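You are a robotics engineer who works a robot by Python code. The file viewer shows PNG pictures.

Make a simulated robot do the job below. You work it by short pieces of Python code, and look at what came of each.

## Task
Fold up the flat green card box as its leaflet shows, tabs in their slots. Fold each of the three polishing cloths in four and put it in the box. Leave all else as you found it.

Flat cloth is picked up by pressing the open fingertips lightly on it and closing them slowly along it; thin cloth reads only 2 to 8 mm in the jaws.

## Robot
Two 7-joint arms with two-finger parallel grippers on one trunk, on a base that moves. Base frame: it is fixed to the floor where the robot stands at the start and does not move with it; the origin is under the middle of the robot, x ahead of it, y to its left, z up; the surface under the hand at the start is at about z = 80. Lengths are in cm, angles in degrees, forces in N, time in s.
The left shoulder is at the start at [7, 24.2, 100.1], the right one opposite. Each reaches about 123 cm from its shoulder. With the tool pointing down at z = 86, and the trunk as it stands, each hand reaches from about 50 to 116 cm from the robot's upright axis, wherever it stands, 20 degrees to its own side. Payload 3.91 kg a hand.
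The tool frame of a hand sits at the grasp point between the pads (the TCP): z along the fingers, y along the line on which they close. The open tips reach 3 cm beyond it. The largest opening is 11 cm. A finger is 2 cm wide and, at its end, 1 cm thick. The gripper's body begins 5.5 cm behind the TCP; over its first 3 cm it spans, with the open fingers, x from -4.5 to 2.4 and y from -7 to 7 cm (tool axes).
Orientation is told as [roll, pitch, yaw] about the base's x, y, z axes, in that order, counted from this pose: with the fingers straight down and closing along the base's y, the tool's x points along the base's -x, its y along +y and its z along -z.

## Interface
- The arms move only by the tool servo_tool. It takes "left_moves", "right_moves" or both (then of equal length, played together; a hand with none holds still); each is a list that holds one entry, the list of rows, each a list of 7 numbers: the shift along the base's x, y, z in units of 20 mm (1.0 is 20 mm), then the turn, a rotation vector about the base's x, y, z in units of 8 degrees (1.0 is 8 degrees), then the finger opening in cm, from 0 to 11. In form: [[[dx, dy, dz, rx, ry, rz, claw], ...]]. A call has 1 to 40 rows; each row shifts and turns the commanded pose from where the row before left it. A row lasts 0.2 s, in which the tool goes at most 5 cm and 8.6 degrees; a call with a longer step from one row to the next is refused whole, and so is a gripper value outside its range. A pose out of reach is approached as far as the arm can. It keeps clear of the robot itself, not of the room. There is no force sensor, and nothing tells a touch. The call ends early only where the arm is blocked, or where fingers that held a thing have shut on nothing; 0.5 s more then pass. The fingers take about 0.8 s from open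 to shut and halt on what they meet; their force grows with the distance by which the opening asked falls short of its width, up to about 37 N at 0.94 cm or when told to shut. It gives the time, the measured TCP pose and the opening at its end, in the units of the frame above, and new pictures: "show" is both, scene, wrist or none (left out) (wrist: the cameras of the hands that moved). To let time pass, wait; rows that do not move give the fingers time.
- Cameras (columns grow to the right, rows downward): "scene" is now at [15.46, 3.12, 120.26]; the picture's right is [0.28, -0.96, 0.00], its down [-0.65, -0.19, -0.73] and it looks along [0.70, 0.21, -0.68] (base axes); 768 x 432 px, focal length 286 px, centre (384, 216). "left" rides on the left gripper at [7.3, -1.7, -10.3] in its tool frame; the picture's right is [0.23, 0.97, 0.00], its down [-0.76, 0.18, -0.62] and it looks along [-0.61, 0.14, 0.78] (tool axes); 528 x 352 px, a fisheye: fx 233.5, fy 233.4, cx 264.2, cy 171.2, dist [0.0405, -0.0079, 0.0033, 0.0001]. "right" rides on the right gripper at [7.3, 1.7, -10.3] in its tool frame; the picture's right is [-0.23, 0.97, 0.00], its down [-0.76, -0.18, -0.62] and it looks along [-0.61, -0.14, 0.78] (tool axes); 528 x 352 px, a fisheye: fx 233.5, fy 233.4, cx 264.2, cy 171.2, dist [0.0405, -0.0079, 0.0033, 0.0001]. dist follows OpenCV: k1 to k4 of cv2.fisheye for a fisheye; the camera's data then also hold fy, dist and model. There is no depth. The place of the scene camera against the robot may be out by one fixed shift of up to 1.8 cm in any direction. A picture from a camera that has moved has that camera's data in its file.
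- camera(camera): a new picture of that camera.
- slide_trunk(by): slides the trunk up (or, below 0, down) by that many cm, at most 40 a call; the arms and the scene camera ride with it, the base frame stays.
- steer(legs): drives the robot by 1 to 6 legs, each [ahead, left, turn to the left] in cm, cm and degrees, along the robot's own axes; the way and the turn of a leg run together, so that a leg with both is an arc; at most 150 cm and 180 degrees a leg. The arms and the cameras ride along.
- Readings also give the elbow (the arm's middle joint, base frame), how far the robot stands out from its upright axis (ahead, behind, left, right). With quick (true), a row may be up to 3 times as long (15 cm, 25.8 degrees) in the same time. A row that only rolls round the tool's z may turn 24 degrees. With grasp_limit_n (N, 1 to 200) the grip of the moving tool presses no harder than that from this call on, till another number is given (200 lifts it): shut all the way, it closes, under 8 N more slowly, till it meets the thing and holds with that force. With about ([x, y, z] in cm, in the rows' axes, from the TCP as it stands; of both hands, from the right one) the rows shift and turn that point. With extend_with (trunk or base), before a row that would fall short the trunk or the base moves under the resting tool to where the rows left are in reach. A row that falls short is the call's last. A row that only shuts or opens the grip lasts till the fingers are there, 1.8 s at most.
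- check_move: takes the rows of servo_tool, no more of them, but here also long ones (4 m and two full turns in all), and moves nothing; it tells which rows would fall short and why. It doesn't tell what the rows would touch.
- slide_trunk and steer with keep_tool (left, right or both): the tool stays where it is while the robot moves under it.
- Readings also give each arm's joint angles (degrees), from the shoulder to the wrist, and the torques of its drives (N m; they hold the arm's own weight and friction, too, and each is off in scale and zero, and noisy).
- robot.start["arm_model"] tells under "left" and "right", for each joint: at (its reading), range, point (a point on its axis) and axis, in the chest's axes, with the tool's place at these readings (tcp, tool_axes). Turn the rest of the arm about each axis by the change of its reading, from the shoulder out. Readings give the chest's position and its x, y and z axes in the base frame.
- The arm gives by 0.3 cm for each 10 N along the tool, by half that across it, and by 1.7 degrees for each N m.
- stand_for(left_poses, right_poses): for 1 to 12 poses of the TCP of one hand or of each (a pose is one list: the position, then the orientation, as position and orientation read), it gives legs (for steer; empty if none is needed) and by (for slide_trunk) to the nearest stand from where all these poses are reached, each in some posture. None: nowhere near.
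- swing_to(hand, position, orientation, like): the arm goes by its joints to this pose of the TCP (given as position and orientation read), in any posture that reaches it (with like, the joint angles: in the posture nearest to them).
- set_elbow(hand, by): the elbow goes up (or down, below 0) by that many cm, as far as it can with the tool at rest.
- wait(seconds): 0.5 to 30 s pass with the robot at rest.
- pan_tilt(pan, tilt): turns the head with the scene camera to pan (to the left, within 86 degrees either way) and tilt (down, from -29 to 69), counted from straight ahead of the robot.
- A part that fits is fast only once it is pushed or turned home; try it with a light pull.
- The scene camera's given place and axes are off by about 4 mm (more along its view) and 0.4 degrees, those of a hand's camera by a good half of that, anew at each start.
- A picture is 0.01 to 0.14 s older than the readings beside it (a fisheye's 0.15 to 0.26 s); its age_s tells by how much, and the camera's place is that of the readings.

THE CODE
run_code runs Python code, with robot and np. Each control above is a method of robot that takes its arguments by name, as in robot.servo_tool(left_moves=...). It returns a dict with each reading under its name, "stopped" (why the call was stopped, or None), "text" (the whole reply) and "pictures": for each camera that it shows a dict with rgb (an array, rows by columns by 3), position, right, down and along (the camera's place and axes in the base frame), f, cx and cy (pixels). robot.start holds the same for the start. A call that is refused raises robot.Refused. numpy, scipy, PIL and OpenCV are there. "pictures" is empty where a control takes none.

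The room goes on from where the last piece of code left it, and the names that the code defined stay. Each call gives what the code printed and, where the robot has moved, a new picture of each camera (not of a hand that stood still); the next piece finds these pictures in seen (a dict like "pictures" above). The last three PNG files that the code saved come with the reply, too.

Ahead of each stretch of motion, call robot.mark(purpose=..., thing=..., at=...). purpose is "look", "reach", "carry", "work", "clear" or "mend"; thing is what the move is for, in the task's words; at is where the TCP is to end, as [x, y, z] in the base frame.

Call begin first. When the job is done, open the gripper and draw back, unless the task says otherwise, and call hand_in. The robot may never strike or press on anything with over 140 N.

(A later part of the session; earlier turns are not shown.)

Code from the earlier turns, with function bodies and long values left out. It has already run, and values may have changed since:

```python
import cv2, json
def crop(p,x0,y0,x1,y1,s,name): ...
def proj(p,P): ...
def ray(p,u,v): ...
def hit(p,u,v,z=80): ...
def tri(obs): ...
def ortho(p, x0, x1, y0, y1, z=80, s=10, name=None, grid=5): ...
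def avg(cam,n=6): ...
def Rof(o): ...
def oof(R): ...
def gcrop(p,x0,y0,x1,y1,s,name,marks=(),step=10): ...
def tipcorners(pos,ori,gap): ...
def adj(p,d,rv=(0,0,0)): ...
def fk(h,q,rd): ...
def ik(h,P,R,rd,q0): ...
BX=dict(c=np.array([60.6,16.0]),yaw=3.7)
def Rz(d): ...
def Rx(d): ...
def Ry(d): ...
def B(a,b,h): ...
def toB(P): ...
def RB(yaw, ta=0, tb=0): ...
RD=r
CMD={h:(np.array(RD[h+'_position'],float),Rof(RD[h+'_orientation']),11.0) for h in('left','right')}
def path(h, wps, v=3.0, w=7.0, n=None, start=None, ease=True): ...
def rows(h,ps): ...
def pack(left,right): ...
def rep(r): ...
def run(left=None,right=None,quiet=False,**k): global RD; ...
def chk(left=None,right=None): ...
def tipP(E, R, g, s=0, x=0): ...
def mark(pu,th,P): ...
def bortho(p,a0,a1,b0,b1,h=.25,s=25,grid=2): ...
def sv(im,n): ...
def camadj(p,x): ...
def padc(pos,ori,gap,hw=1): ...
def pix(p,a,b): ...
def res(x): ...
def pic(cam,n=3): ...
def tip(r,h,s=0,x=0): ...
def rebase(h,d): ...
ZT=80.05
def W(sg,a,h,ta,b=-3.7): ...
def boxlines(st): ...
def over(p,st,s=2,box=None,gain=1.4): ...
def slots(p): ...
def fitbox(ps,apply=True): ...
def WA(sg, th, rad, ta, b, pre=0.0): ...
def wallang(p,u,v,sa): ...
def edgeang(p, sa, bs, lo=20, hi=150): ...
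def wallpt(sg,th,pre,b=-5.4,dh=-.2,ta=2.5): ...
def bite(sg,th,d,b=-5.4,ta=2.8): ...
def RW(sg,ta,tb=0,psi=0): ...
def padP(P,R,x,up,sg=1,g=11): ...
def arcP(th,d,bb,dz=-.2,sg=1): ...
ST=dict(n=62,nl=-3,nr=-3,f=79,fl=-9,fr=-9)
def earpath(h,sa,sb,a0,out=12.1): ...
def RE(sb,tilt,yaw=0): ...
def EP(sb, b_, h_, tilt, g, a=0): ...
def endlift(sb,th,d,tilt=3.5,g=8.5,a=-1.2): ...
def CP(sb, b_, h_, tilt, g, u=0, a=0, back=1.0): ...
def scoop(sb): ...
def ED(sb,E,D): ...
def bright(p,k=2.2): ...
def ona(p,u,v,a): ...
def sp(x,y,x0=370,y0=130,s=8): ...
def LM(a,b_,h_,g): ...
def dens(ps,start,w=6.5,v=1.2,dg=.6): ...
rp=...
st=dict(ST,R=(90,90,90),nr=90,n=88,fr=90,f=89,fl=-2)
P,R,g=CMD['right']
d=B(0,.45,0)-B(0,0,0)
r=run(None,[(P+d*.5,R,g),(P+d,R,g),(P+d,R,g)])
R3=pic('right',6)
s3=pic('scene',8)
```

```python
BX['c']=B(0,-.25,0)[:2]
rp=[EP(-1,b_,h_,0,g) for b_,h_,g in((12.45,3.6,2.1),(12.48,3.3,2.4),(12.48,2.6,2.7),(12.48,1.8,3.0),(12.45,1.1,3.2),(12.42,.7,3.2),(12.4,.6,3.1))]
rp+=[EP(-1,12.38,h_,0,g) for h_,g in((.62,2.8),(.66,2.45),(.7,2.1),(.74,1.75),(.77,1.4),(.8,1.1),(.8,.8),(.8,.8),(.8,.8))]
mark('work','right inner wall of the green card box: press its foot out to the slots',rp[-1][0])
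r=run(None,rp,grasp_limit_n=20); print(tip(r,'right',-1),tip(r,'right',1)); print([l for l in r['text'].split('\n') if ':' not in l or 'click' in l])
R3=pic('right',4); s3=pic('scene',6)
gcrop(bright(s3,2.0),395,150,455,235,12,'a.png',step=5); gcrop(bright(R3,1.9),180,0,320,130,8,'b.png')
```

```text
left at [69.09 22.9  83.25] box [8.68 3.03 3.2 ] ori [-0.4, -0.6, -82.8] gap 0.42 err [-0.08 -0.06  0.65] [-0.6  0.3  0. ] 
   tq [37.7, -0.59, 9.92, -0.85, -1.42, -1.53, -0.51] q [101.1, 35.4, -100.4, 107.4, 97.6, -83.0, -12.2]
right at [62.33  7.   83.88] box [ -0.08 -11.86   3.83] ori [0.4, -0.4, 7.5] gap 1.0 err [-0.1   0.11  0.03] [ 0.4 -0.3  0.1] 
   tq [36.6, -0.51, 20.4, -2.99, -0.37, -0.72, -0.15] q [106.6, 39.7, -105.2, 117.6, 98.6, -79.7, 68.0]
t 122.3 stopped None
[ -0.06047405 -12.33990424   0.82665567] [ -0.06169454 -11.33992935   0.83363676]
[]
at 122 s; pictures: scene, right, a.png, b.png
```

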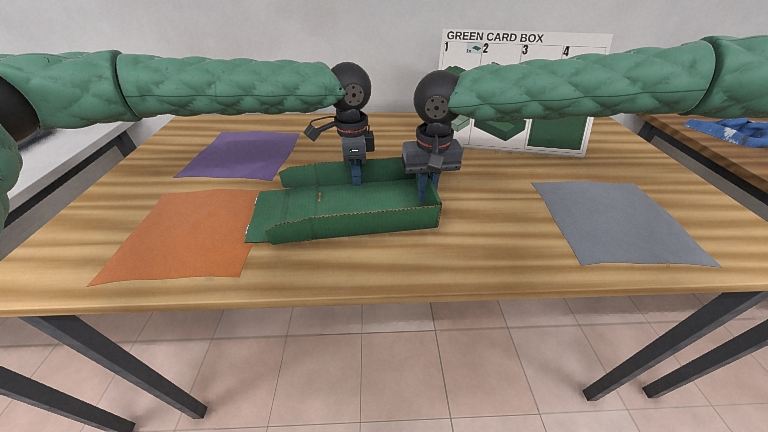

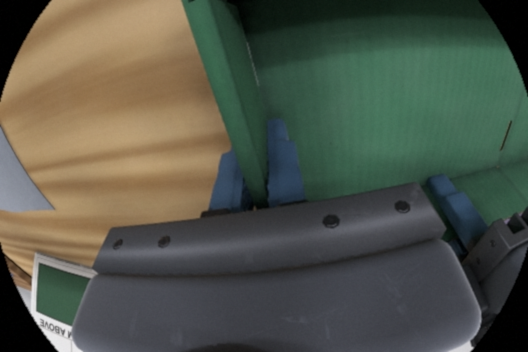

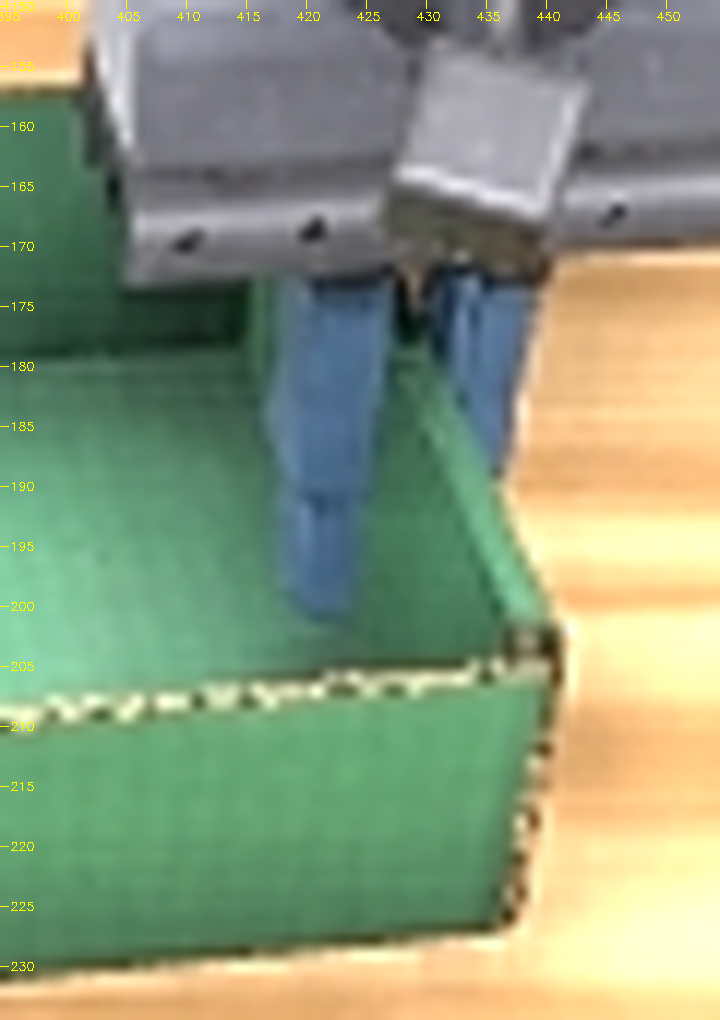

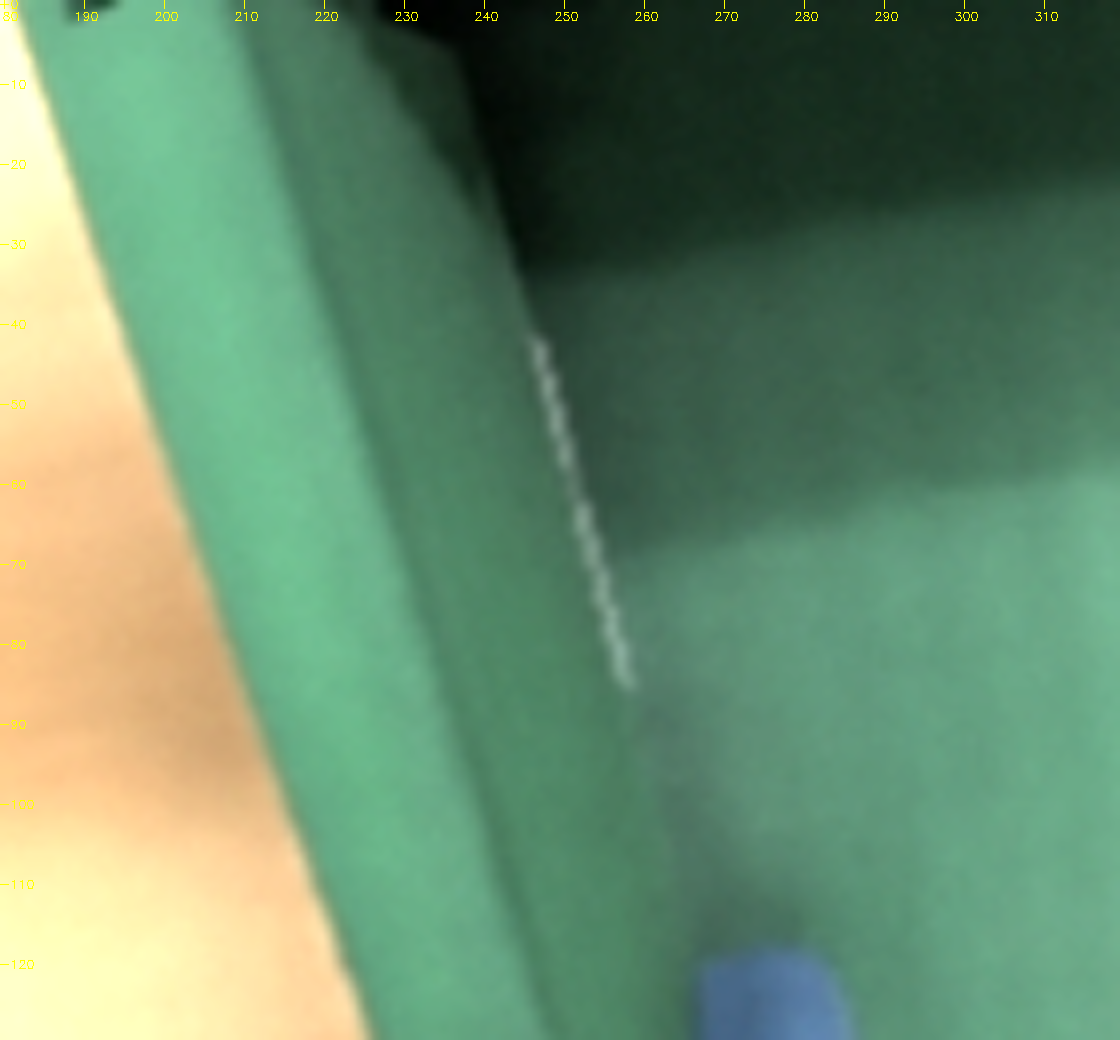

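```python
rp=[EP(-1,b_,h_,0,g) for b_,h_,g in((12.28,.8,.5),(12.2,.8,.3),(12.2,.8,.3),(12.2,.75,.3),(12.2,.55,.3),(12.2,.35,.3),(12.2,.25,.3),(12.2,.25,.3))]
mark('work','right inner wall of the green card box: tabs into their slots',rp[-1][0])
r=run(None,rp,grasp_limit_n=22); print(tip(r,'right',-1),tip(r,'right',1)); print(r['text'])
R3=pic('right',4); s3=pic('scene',6)
gcrop(bright(s3,2.0),395,150,455,235,12,'a.png',step=5); gcrop(bright(R3,1.9),180,0,320,130,8,'b.png')
```

```text
left at [69.09 22.9  83.25] box [8.68 3.03 3.2 ] ori [-0.4, -0.6, -82.8] gap 0.42 err [-0.08 -0.06  0.65] [-0.6  0.3  0. ] 
   tq [36.62, -1.15, 9.11, -1.94, -1.28, -1.81, -0.49] q [101.1, 35.4, -100.4, 107.3, 97.6, -82.9, -12.3]
right at [62.33  6.97 83.87] box [ -0.09 -11.89   3.82] ori [0.0, -0.4, 7.6] gap 0.88 err [-0.11  0.15  0.57] [ 0.1 -0.4  0.2] 
   tq [29.27, 0.39, 13.72, -1.89, -0.41, -0.94, 0.04] q [106.5, 39.6, -105.2, 117.5, 98.5, -80.0, 67.9]
t 124.2 stopped None
[ -0.06365672 -12.33057005   0.82007311] [ -0.06622377 -11.4505738    0.82007311]
t: 124.2
left_position: [69.09, 22.9, 83.25]
left_orientation: [-0.4, -0.6, -82.8]
left_finger_gap: 0.42
left_joint angles: [101.1, 35.4, -100.4, 107.3, 97.6, -82.9, -12.3]
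left_joint torques: [36.62, -1.15, 9.11, -1.94, -1.28, -1.81, -0.49]
left_elbow: [48.4, 68.7, 108.0]
right_position: [62.33, 6.97, 83.87]
right_orientation: [0.0, -0.4, 7.6]
right_finger_gap: 0.88
right_joint angles: [106.5, 39.6, -105.2, 117.5, 98.5, -80.0, 67.9]
right_joint torques: [29.27, 0.39, 13.72, -1.89, -0.41, -0.94, 0.04]
right_elbow: [45.4, -39.8, 111.3]
right joints allow a turn about the tool's z of: [100.0, -240.0]
trunk travel left (down, up): [-44.2, 49.8]
robot x, y, heading: [-3.71, 15.89, -0.0]
stands out: [79.0, 27.0, 61.0, 65.0]
chest position: [-3.24, 16.1, 99.69]
chest axes: [[1.0, 0.001, -0.008], [-0.001, 1.0, 0.0], [0.008, 0.0, 1.0]]
head pan, tilt: [0.0, 42.0]
at 124 s; pictures: scene, a.png, b.png
```

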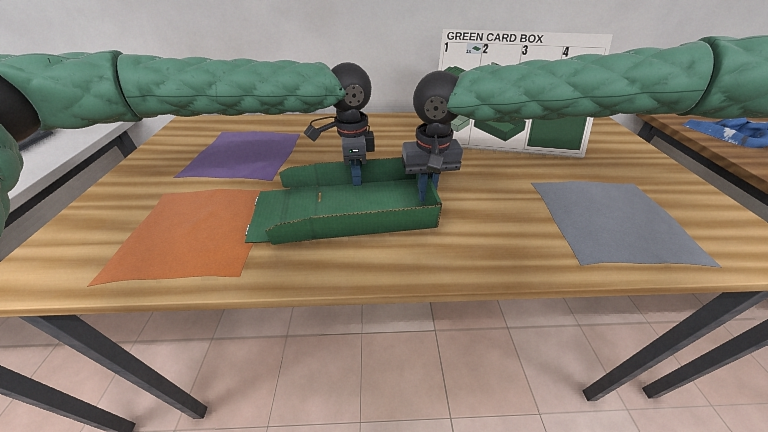

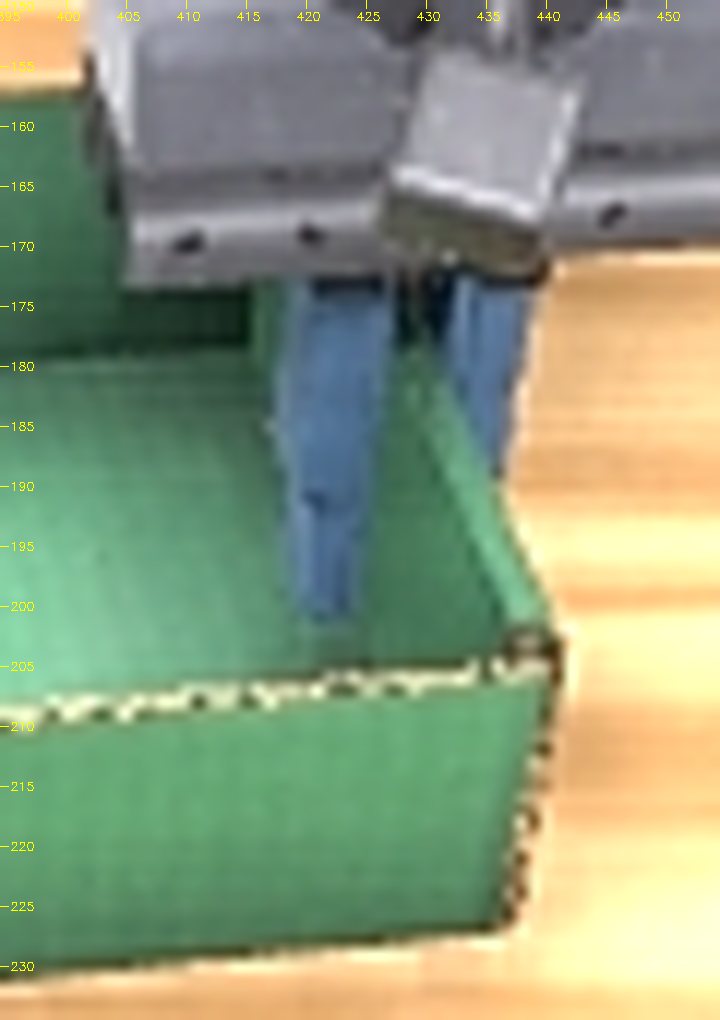

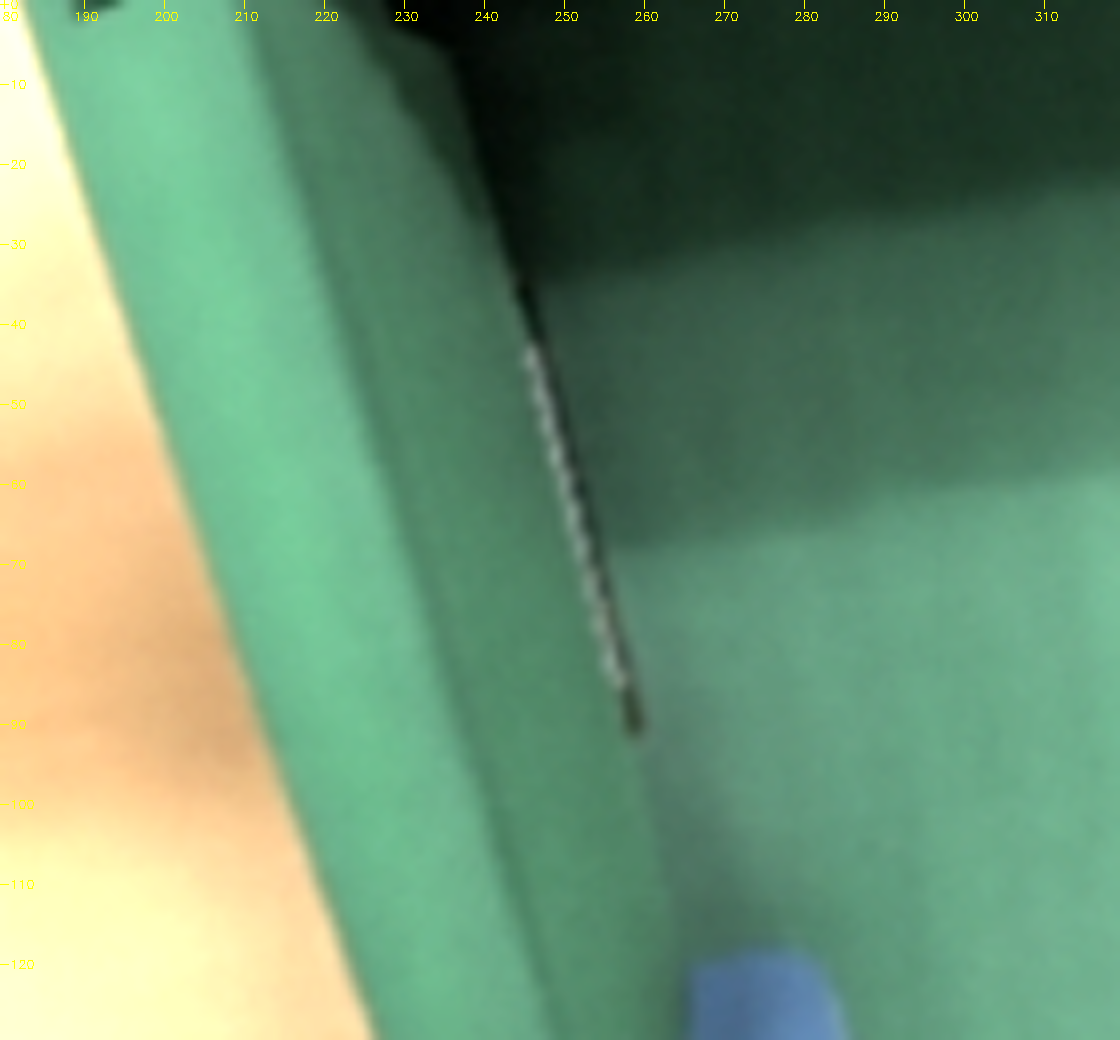

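```python
Rprev=R3
rp=[EP(-1,12.2,h_,0,.3) for h_ in(.05,-.15,-.35,-.5,-.5,-.5)]
mark('work','right inner wall of the green card box: press down, tabs into their slots',rp[-1][0])
r=run(None,rp,grasp_limit_n=18); print(tip(r,'right',-1),tip(r,'right',1))
R3=pic('right',4); s3=pic('scene',6)
a=gcrop(bright(Rprev,1.9),180,0,290,130,7,None); b=gcrop(bright(R3,1.9),180,0,290,130,7,None); sv(np.hstack([a,b]),'b.png')
```

```text
left at [69.09 22.9  83.25] box [8.68 3.03 3.2 ] ori [-0.4, -0.6, -82.8] gap 0.42 err [-0.08 -0.06  0.65] [-0.6  0.3  0. ] 
   tq [37.73, -0.05, 10.25, -1.18, -1.28, -1.5, -0.39] q [101.0, 35.4, -100.4, 107.1, 97.6, -82.9, -12.4]
right at [62.34  6.97 83.72] box [ -0.08 -11.89   3.67] ori [0.1, -0.5, 7.5] gap 0.93 err [-0.1   0.15  1.17] [ 0.2 -0.5  0.1] 
   tq [23.36, -1.63, 6.57, -1.64, -0.48, -0.06, 0.27] q [106.2, 39.6, -105.2, 117.4, 98.2, -79.9, 68.0]
t 125.7 stopped None
[ -0.04924259 -12.35165897   0.66930725] [ -0.05034651 -11.42166104   0.67093035]
at 126 s; pictures: scene, b.png
```

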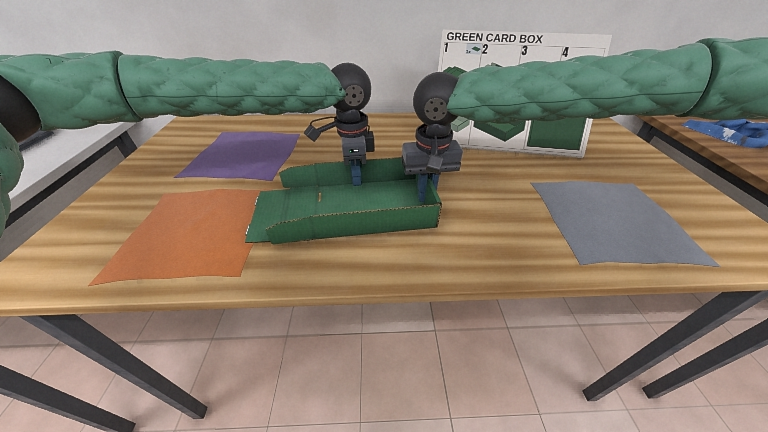

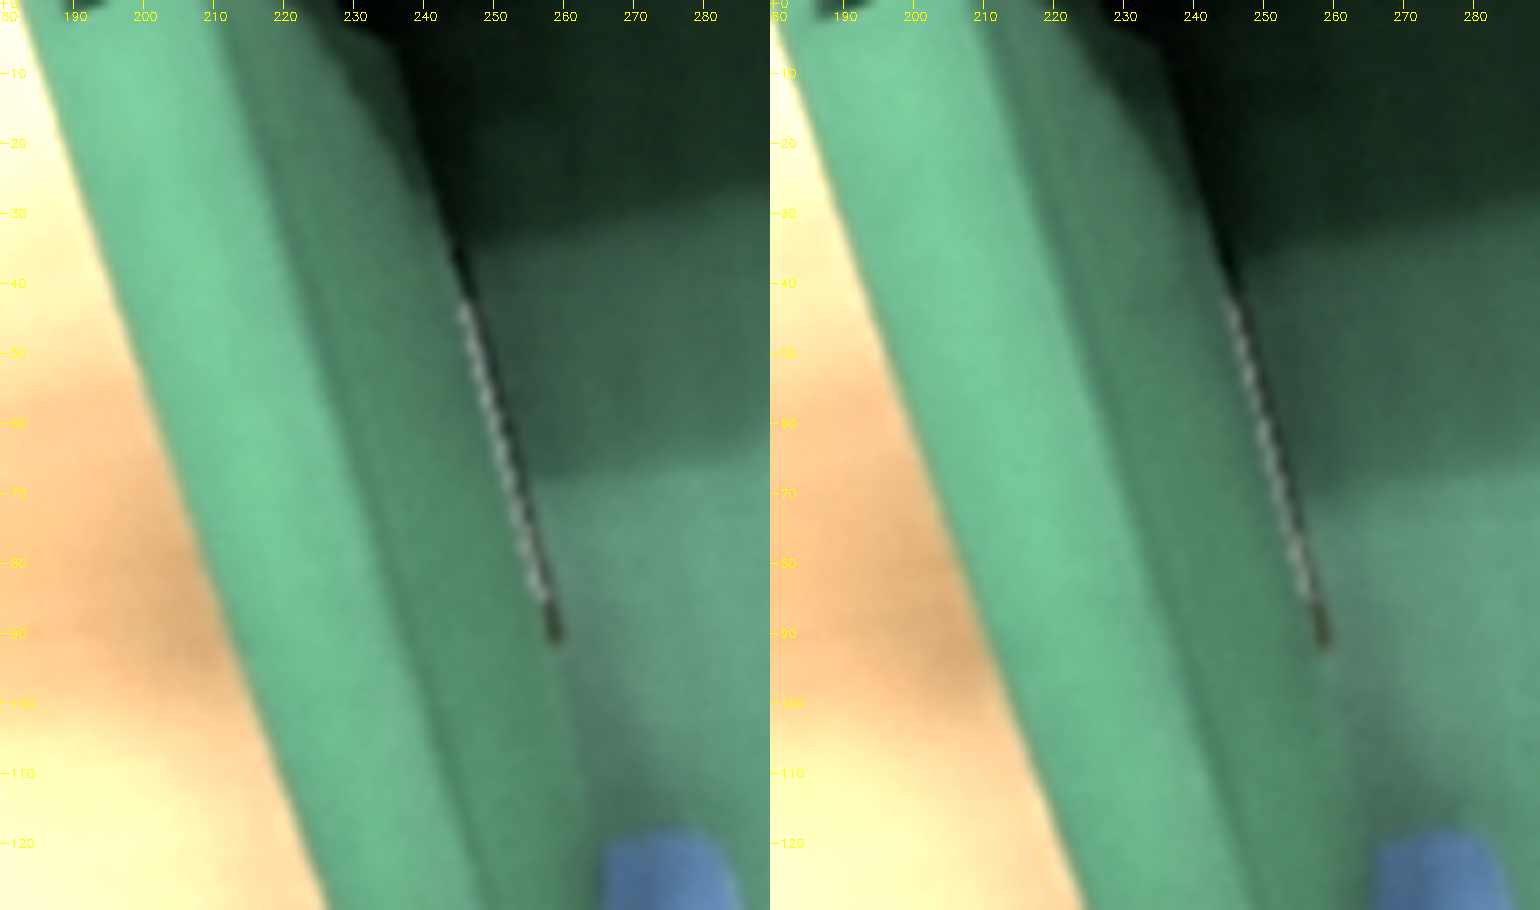

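```python
Rprev=R3
rp=[tipP(B(-.05,-11.9,h_),RE(-1,0),g) for h_,g in((.2,.3),(.65,.5),(.7,1.6),(.9,3.0),(1.6,4.0),(2.6,4.5))]
mark('clear','right end wall of the green card box',rp[-1][0])
r=run(None,rp,grasp_limit_n=200); print(tip(r,'right',-1),tip(r,'right',1))
R3=pic('right',4); s3=pic('scene',6)
gcrop(bright(s3,2.0),395,150,455,235,12,'a.png',step=5); gcrop(bright(R3,1.9),180,0,320,200,6,'b.png')
```

```text
left at [69.09 22.9  83.25] box [8.68 3.03 3.2 ] ori [-0.4, -0.5, -82.9] gap 0.42 err [-0.08 -0.06  0.65] [-0.5  0.3 -0.1] 
   tq [38.04, -1.41, 10.15, -2.08, -1.25, -1.08, -0.58] q [101.1, 35.4, -100.4, 107.4, 97.6, -83.0, -12.3]
right at [62.17  6.86 85.7 ] box [ -0.26 -11.98   5.65] ori [0.3, -0.2, 7.6] gap 4.55 err [-0.2  -0.11  0.05] [ 0.3 -0.2  0.2] 
   tq [37.46, -4.16, 21.94, -3.3, -0.19, 0.87, -0.12] q [107.2, 40.0, -103.8, 117.5, 99.9, -81.3, 67.7]
t 128.1 stopped None
[ -0.2416657  -14.23823105   2.63814765] [-0.25502152 -9.68831302  2.66197115]
at 128 s; pictures: scene, right, a.png, b.png
```

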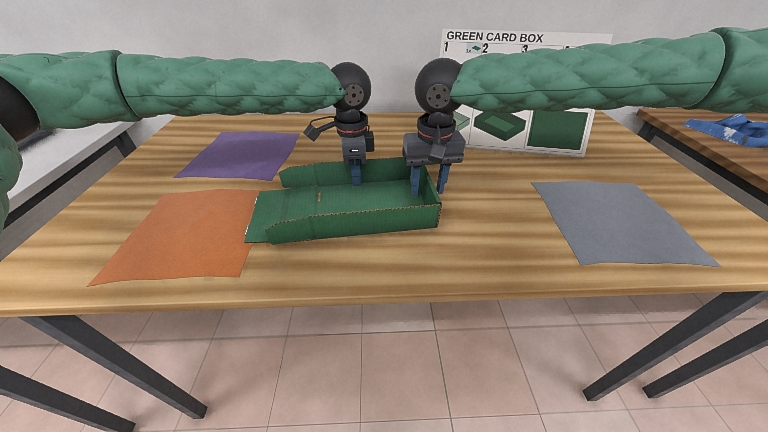

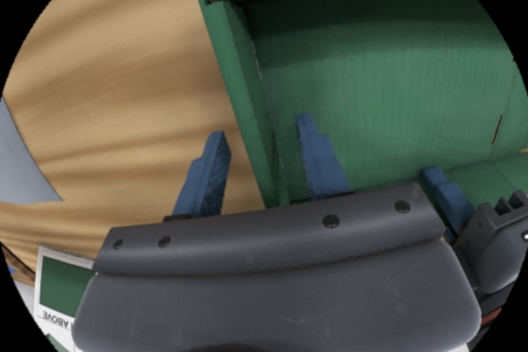

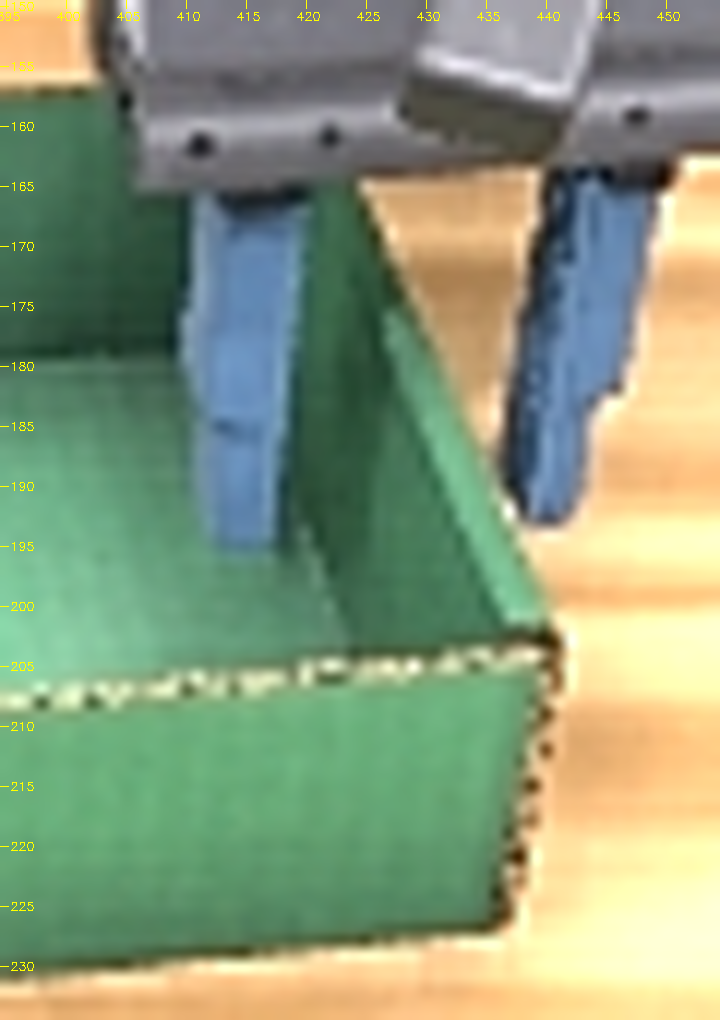

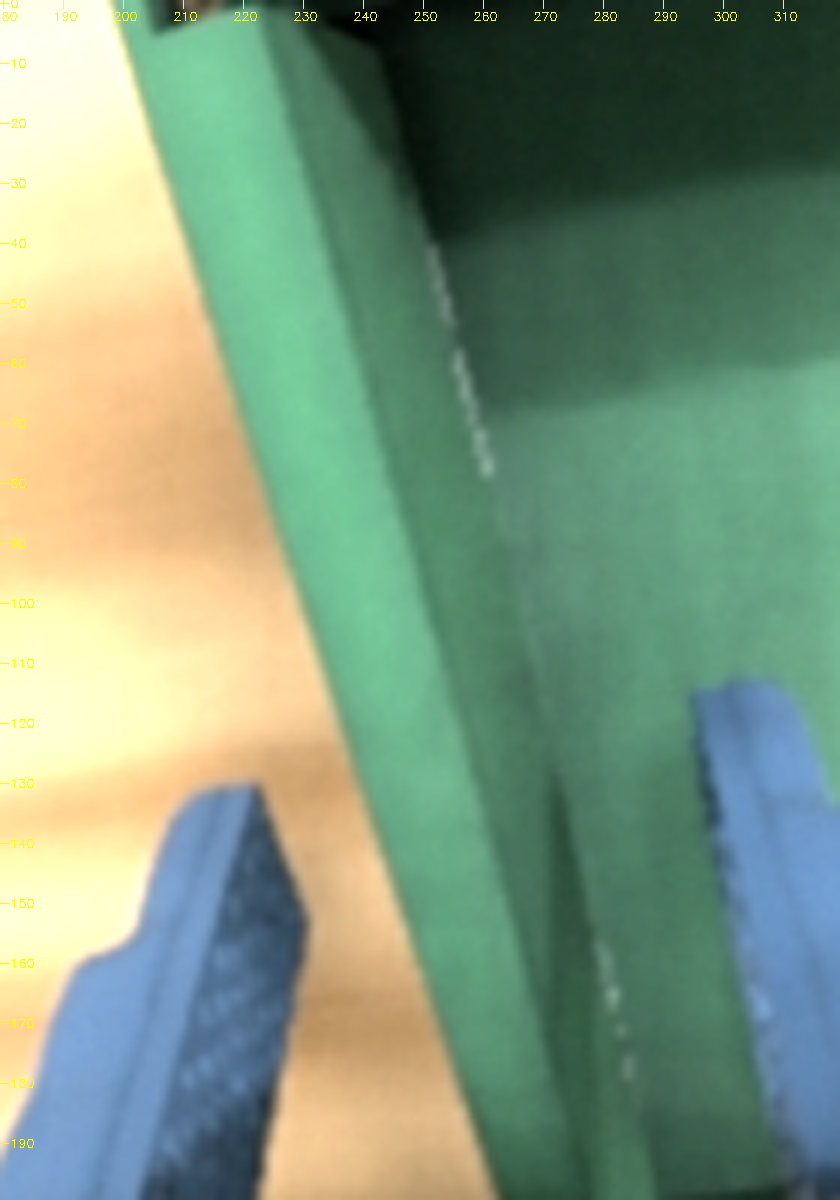

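```python
lp=[LM(8.68,3.0,.25,.45),LM(8.68,3.0,.6,2.5)]+path('left',[LM(8.7,4.0,4.0,4),LM(9.5,6,7.5,5),LM(14.4,9.0,7.6,5)],start=LM(8.68,3.0,.6,2.5),v=2.4)
Rh=RE(-1,1.1)
def RH(b_,h_,g=11): return tipP(B(0,b_,h_),Rh,g)
rp=[RH(-11.6,2.5,6),RH(-10.3,2.3,8.2),RH(-8.7,2.0,10.2),RH(-7.5,1.5),RH(-7.05,.8),RH(-6.98,.25),RH(-6.98,-.15),RH(-6.98,-.2)]
rp+=path('right',[RH(-15.4,-.2)],start=rp[-1],v=1.8)+[RH(-15.4,-.45),RH(-15.4,-.65)]
mark('carry','green card box: slide it clear of the orange cloth and hold it',rp[-1][0])
chk(lp,rp); r=run(lp,rp)
BX['c']=B(0,-8.4,0)[:2]
R3=pic('right'); s3=pic('scene'); L3=pic('left'); fitbox([L3,R3,s3])
ST=dict(R=(90,90,90),nr=90,n=87,fr=90,f=87,fl=-2,nl=-3)
sv(over(s3,ST,5,(245,120,525,250)),'b.png'); sv(over(L3,ST),'a.png')
```

```text
every row is in reach
left at [73.98 29.67 90.69] box [14.4   9.11 10.64] ori [-0.1, -0.2, -82.8] gap 4.9 err [-0.01  0.11  0.04] [-0.2  0.1  0. ] 
   tq [47.61, -7.06, 18.75, -1.62, -0.32, -0.31, -0.31] q [104.4, 39.2, -97.5, 101.3, 101.0, -89.1, -21.6]
right at [62.71  3.59 83.21] box [ -0.15 -15.29   3.16] ori [1.3, -0.2, 7.5] gap 10.9 err [-0.17  0.15  0.81] [ 0.2 -0.2  0.1] 
   tq [26.17, -3.97, 11.32, -1.88, -0.44, -0.04, 0.13] q [106.0, 43.6, -105.4, 118.1, 98.2, -79.5, 64.7]
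t 132.3 stopped None
slots [(np.float64(4.36), np.float64(15.55), np.float64(3.55)), (np.float64(-4.83), np.float64(15.4), np.float64(3.55))]
slots []
slots [(np.float64(4.28), np.float64(15.45), np.float64(3.45))]
Traceback (most recent call last):
  File "code72", line 10, in <module>
    R3=pic('right'); s3=pic('scene'); L3=pic('left'); fitbox([L3,R3,s3])
                                                      ~~~~~~^^^^^^^^^^^^
  File "code23", line 46, in fitbox
    f=least_squares(rs,[0,0,0]); print('shift',np.round(f.x,2),'res',np.round(f.fun,2))
  File "code23", line 45, in rs
    def rs(x): return np.concatenate([w*((Rz(x[2])@np.array([np.sign(o[0])*4.585,np.sign(o[1])*11.61,0]))[:2]+x[:2]-o) for o,w in ob])
                      ~~~~~~~~~~~~~~^^^^^^^^^^^^^^^^^^^^^^^^^^^^^^^^^^^^^^^^^^^^^^^^^^^^^^^^^^^^^^^^^^^^^^^^^^^^^^^^^^^^^^^^^^^^^^^^^^
ValueError: need at least one array to concatenate
at 132 s; pictures: scene, right, left
```

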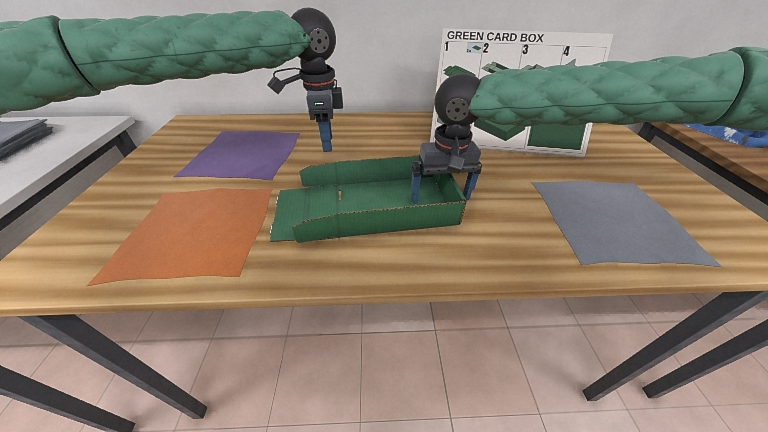

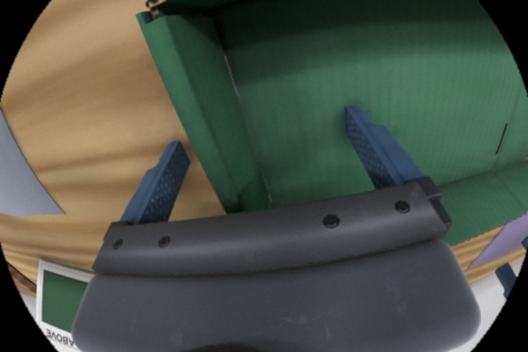

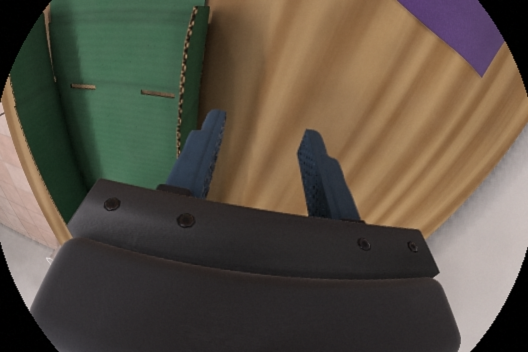

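```python
BX['c']=B(-.2,3.9,0)[:2]
def fitbox2(ps):
    # only the left slots are left to see: use their two ends as well as the long crease
    fitbox(ps)
fitbox([L3,s3])
ST=dict(R=(90,90,90),nr=90,n=85,fr=90,f=85,fl=-2,nl=-3)
sv(over(s3,ST,5,(245,120,525,250)),'b.png'); sv(over(L3,ST),'a.png'); sv(over(R3,ST),'c.png'); print(tip(RD,'right',1),tip(RD,'right',-1))
```

```text
slots [(np.float64(4.56), np.float64(11.65), np.float64(3.55)), (np.float64(-4.63), np.float64(11.5), np.float64(3.55))]
slots [(np.float64(4.48), np.float64(11.55), np.float64(3.45))]
shift [ 0.12 -0.04  0.81] res [-0.02 -0.02  0.    0.    0.03  0.04]
{'c': array([61.38718139, 14.25605908]), 'yaw': np.float64(8.244716030890762)}
[-0.1386416  -5.22945247  0.28443566] [ -0.27941345 -16.12573765   0.03714523]
at 132 s; pictures: b.png, a.png, c.png
```

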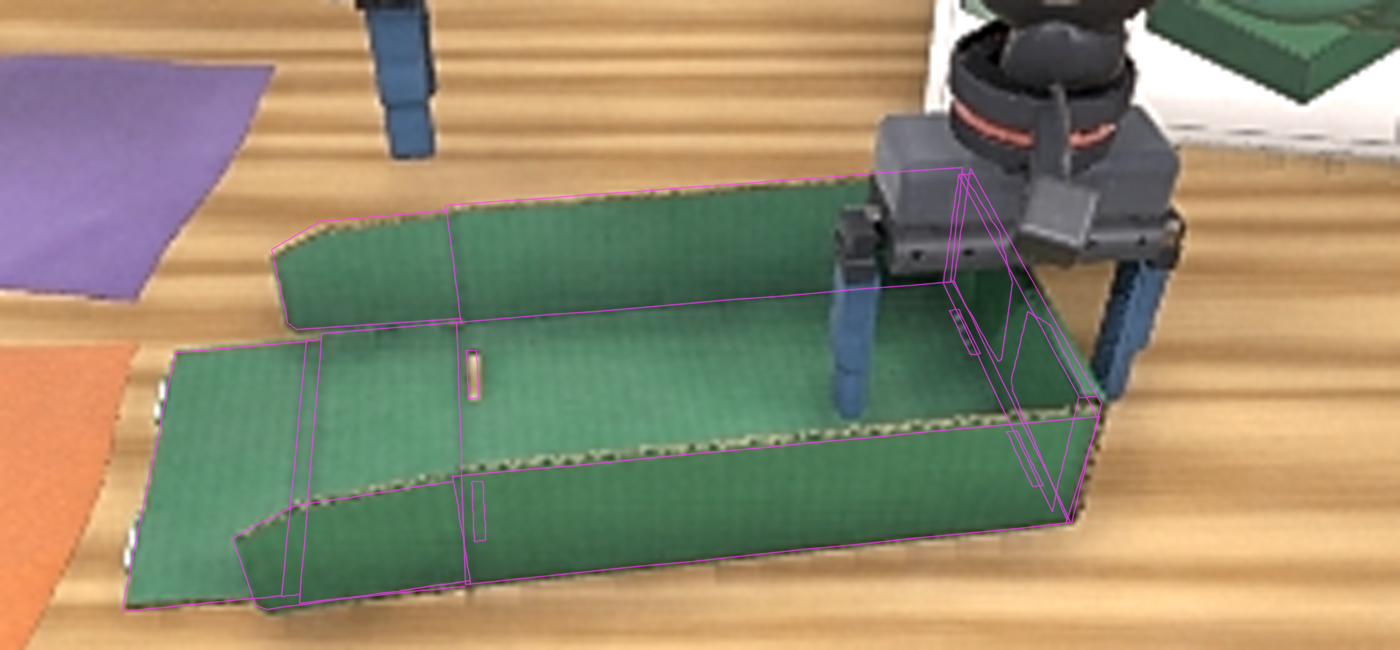

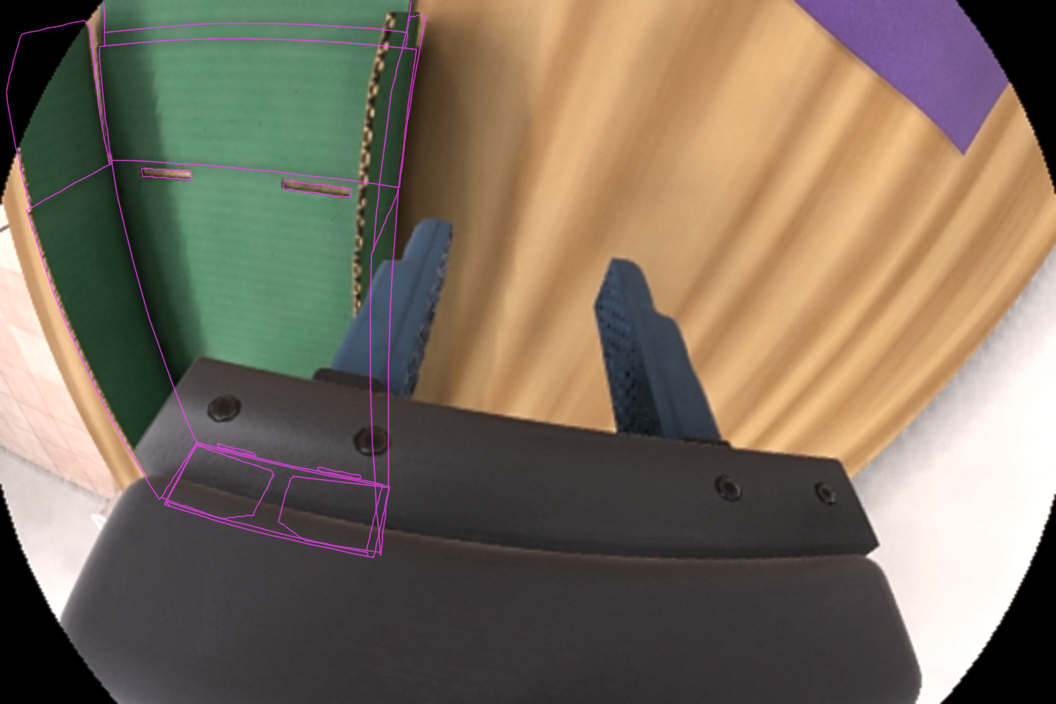

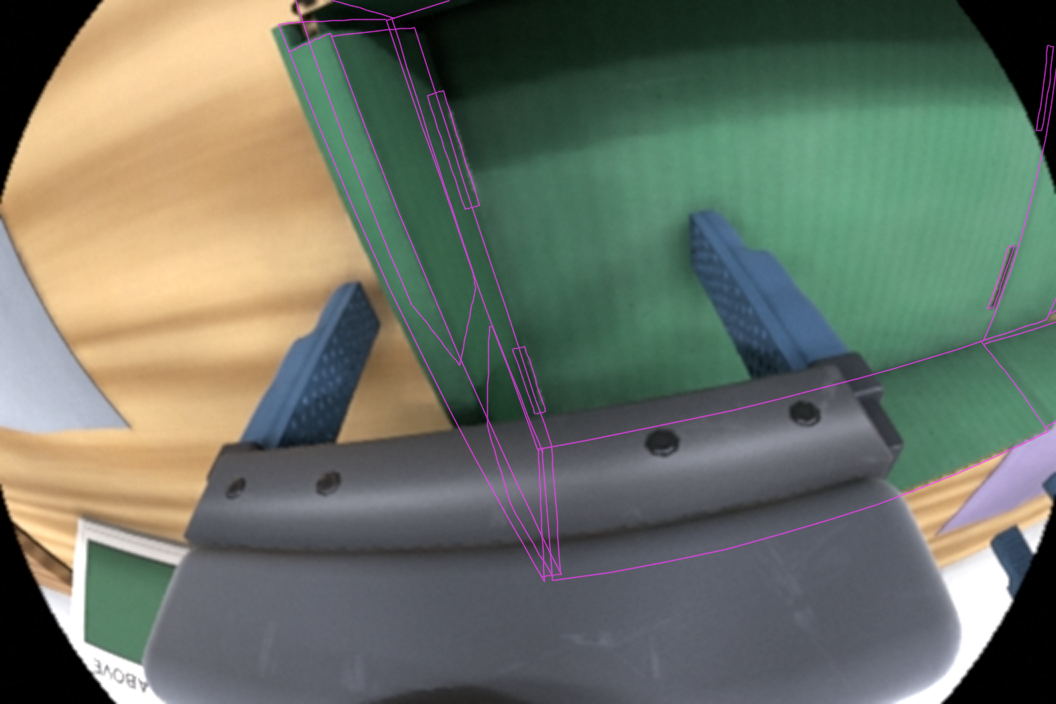

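```python
ps_=pic('scene'); pl=pic('left'); pr=pic('right')
sv(cv2.resize(ps_['rgb'],None,fx=2,fy=2,interpolation=cv2.INTER_CUBIC),'a.png')
sv(bright(pl['rgb']) if False else cv2.resize(pl['rgb'],None,fx=2,fy=2,interpolation=cv2.INTER_CUBIC),'b.png')
sv(cv2.resize(pr['rgb'],None,fx=2,fy=2,interpolation=cv2.INTER_CUBIC),'c.png')
```

```text
at 132 s; pictures: a.png, b.png, c.png
```

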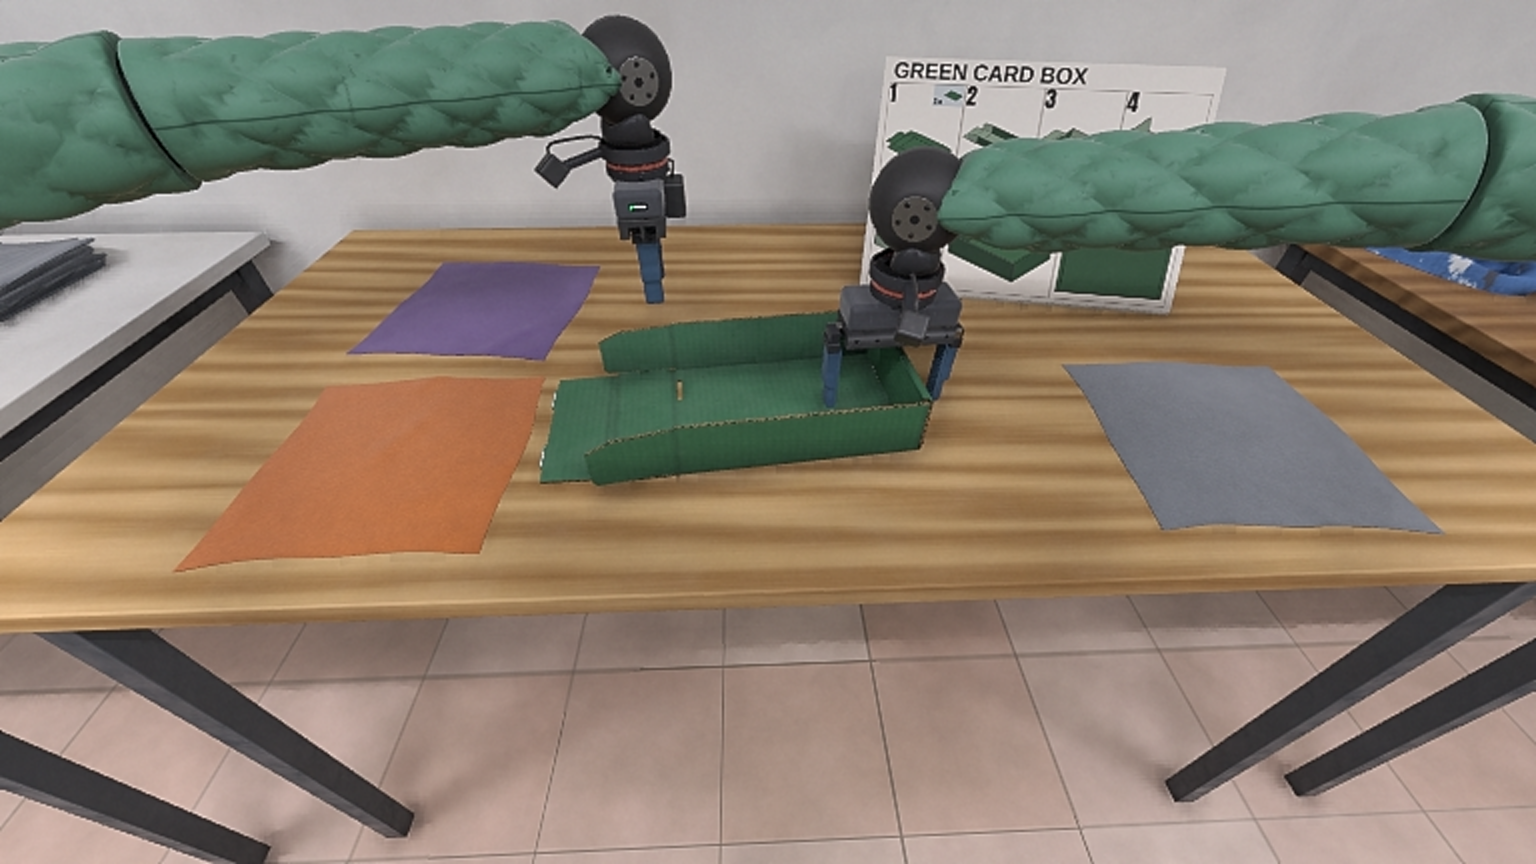

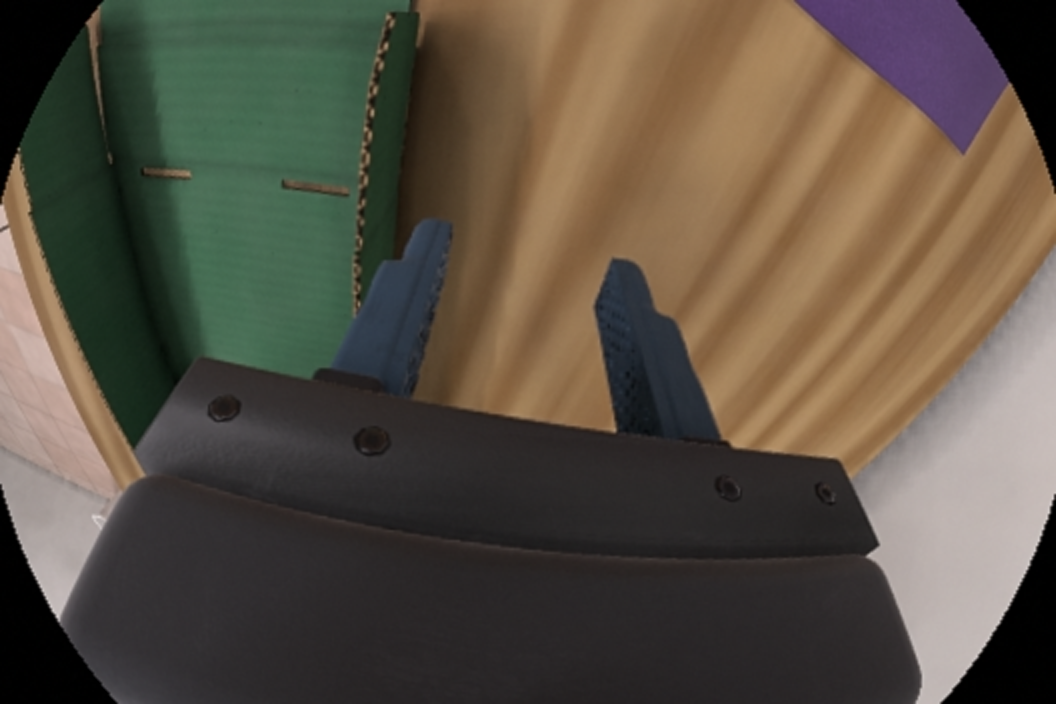

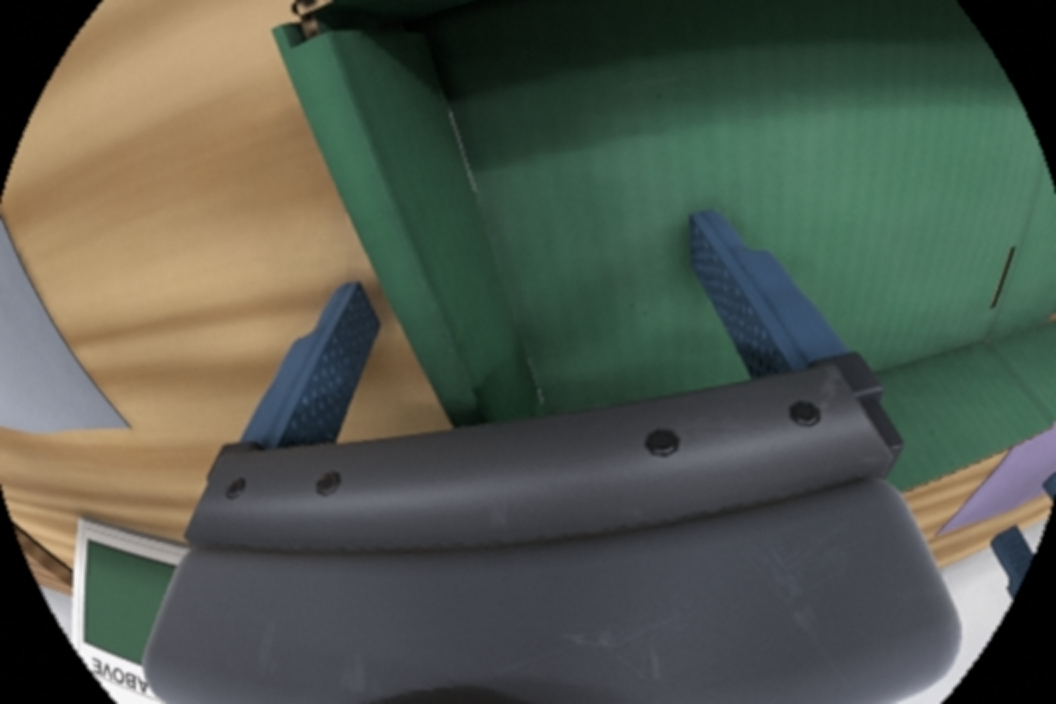

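```python
Rt=RE(-1,-2.8)
def RI(b_,h_,R=None,g=11,a=0): return tipP(B(a,b_,h_),Rt if R is None else R,g,+1)
p1=path('right',[RI(-5.0,0.65,RE(-1,0)),RI(-2.4,0.7),RI(-2.1,0.3),RI(-2.1,-0.35)],v=1.2)
p2=path('right',[RI(-6.8,-0.35)],v=1.0,start=p1[-1])
p3=[RI(-6.75,-0.6),RI(-6.7,-0.85)]
mark('work','slide the box clear of the orange cloth and hold it',p3[-1][0])
r=run(right=p1+p2+p3)
print(tip(r,'right',1),tip(r,'right',-1))
BX0=dict(BX); BX['c']=B(0,-4.5,0)[:2]
ps_=pic('scene'); pl=pic('left'); pr=pic('right')
try: fitbox([ps_,pl,pr])
except Exception as e: print(e)
st=dict(n=87,f=87,nl=0,nr=90,fl=0,fr=90,L=(0,0,0),R=(90,90,90))
sv(over(ps_,st,4,(230,120,500,270)),'a.png'); sv(over(pl,st,2),'b.png'); sv(over(pr,st,2),'c.png')
```

```text
left at [73.94 29.59 90.73] box [14.62 13.38 10.68] ori [-0.1, -0.2, -82.8] gap 4.9 err [-0.05  0.03  0.08] [-0.2  0.1  0. ] 
   tq [47.38, -6.04, 18.11, -1.47, -0.49, -0.19, -0.29] q [104.4, 39.2, -97.5, 101.4, 100.9, -89.1, -21.5]
right at [62.95  2.52 83.4 ] box [ -0.14 -11.84   3.35] ori [-0.7, -0.3, 8.3] gap 11.0 err [-0.16  0.19  0.93] [2.1 0.  0.1] 
   tq [25.51, -3.29, 10.14, -1.42, -0.93, -0.97, 0.02] q [106.8, 43.8, -106.3, 118.0, 97.6, -80.8, 63.6]
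t 135.6 stopped None
[-0.12551305 -6.37592122  0.28307243] [ -0.11560373 -17.37509585   0.41745759]
slots [(np.float64(4.49), np.float64(11.81), np.float64(3.4))]
slots [(np.float64(4.5), np.float64(11.98), np.float64(3.55)), (np.float64(-4.62), np.float64(11.95), np.float64(3.6))]
slots []
shift [-0.07  0.34 -0.03] res [ 0.02  0.07  0.02 -0.03 -0.03  0.  ]
{'c': array([61.91574837, 10.12718519]), 'yaw': np.float64(8.219580786641457)}
at 136 s; pictures: scene, right, a.png, b.png, c.png
```

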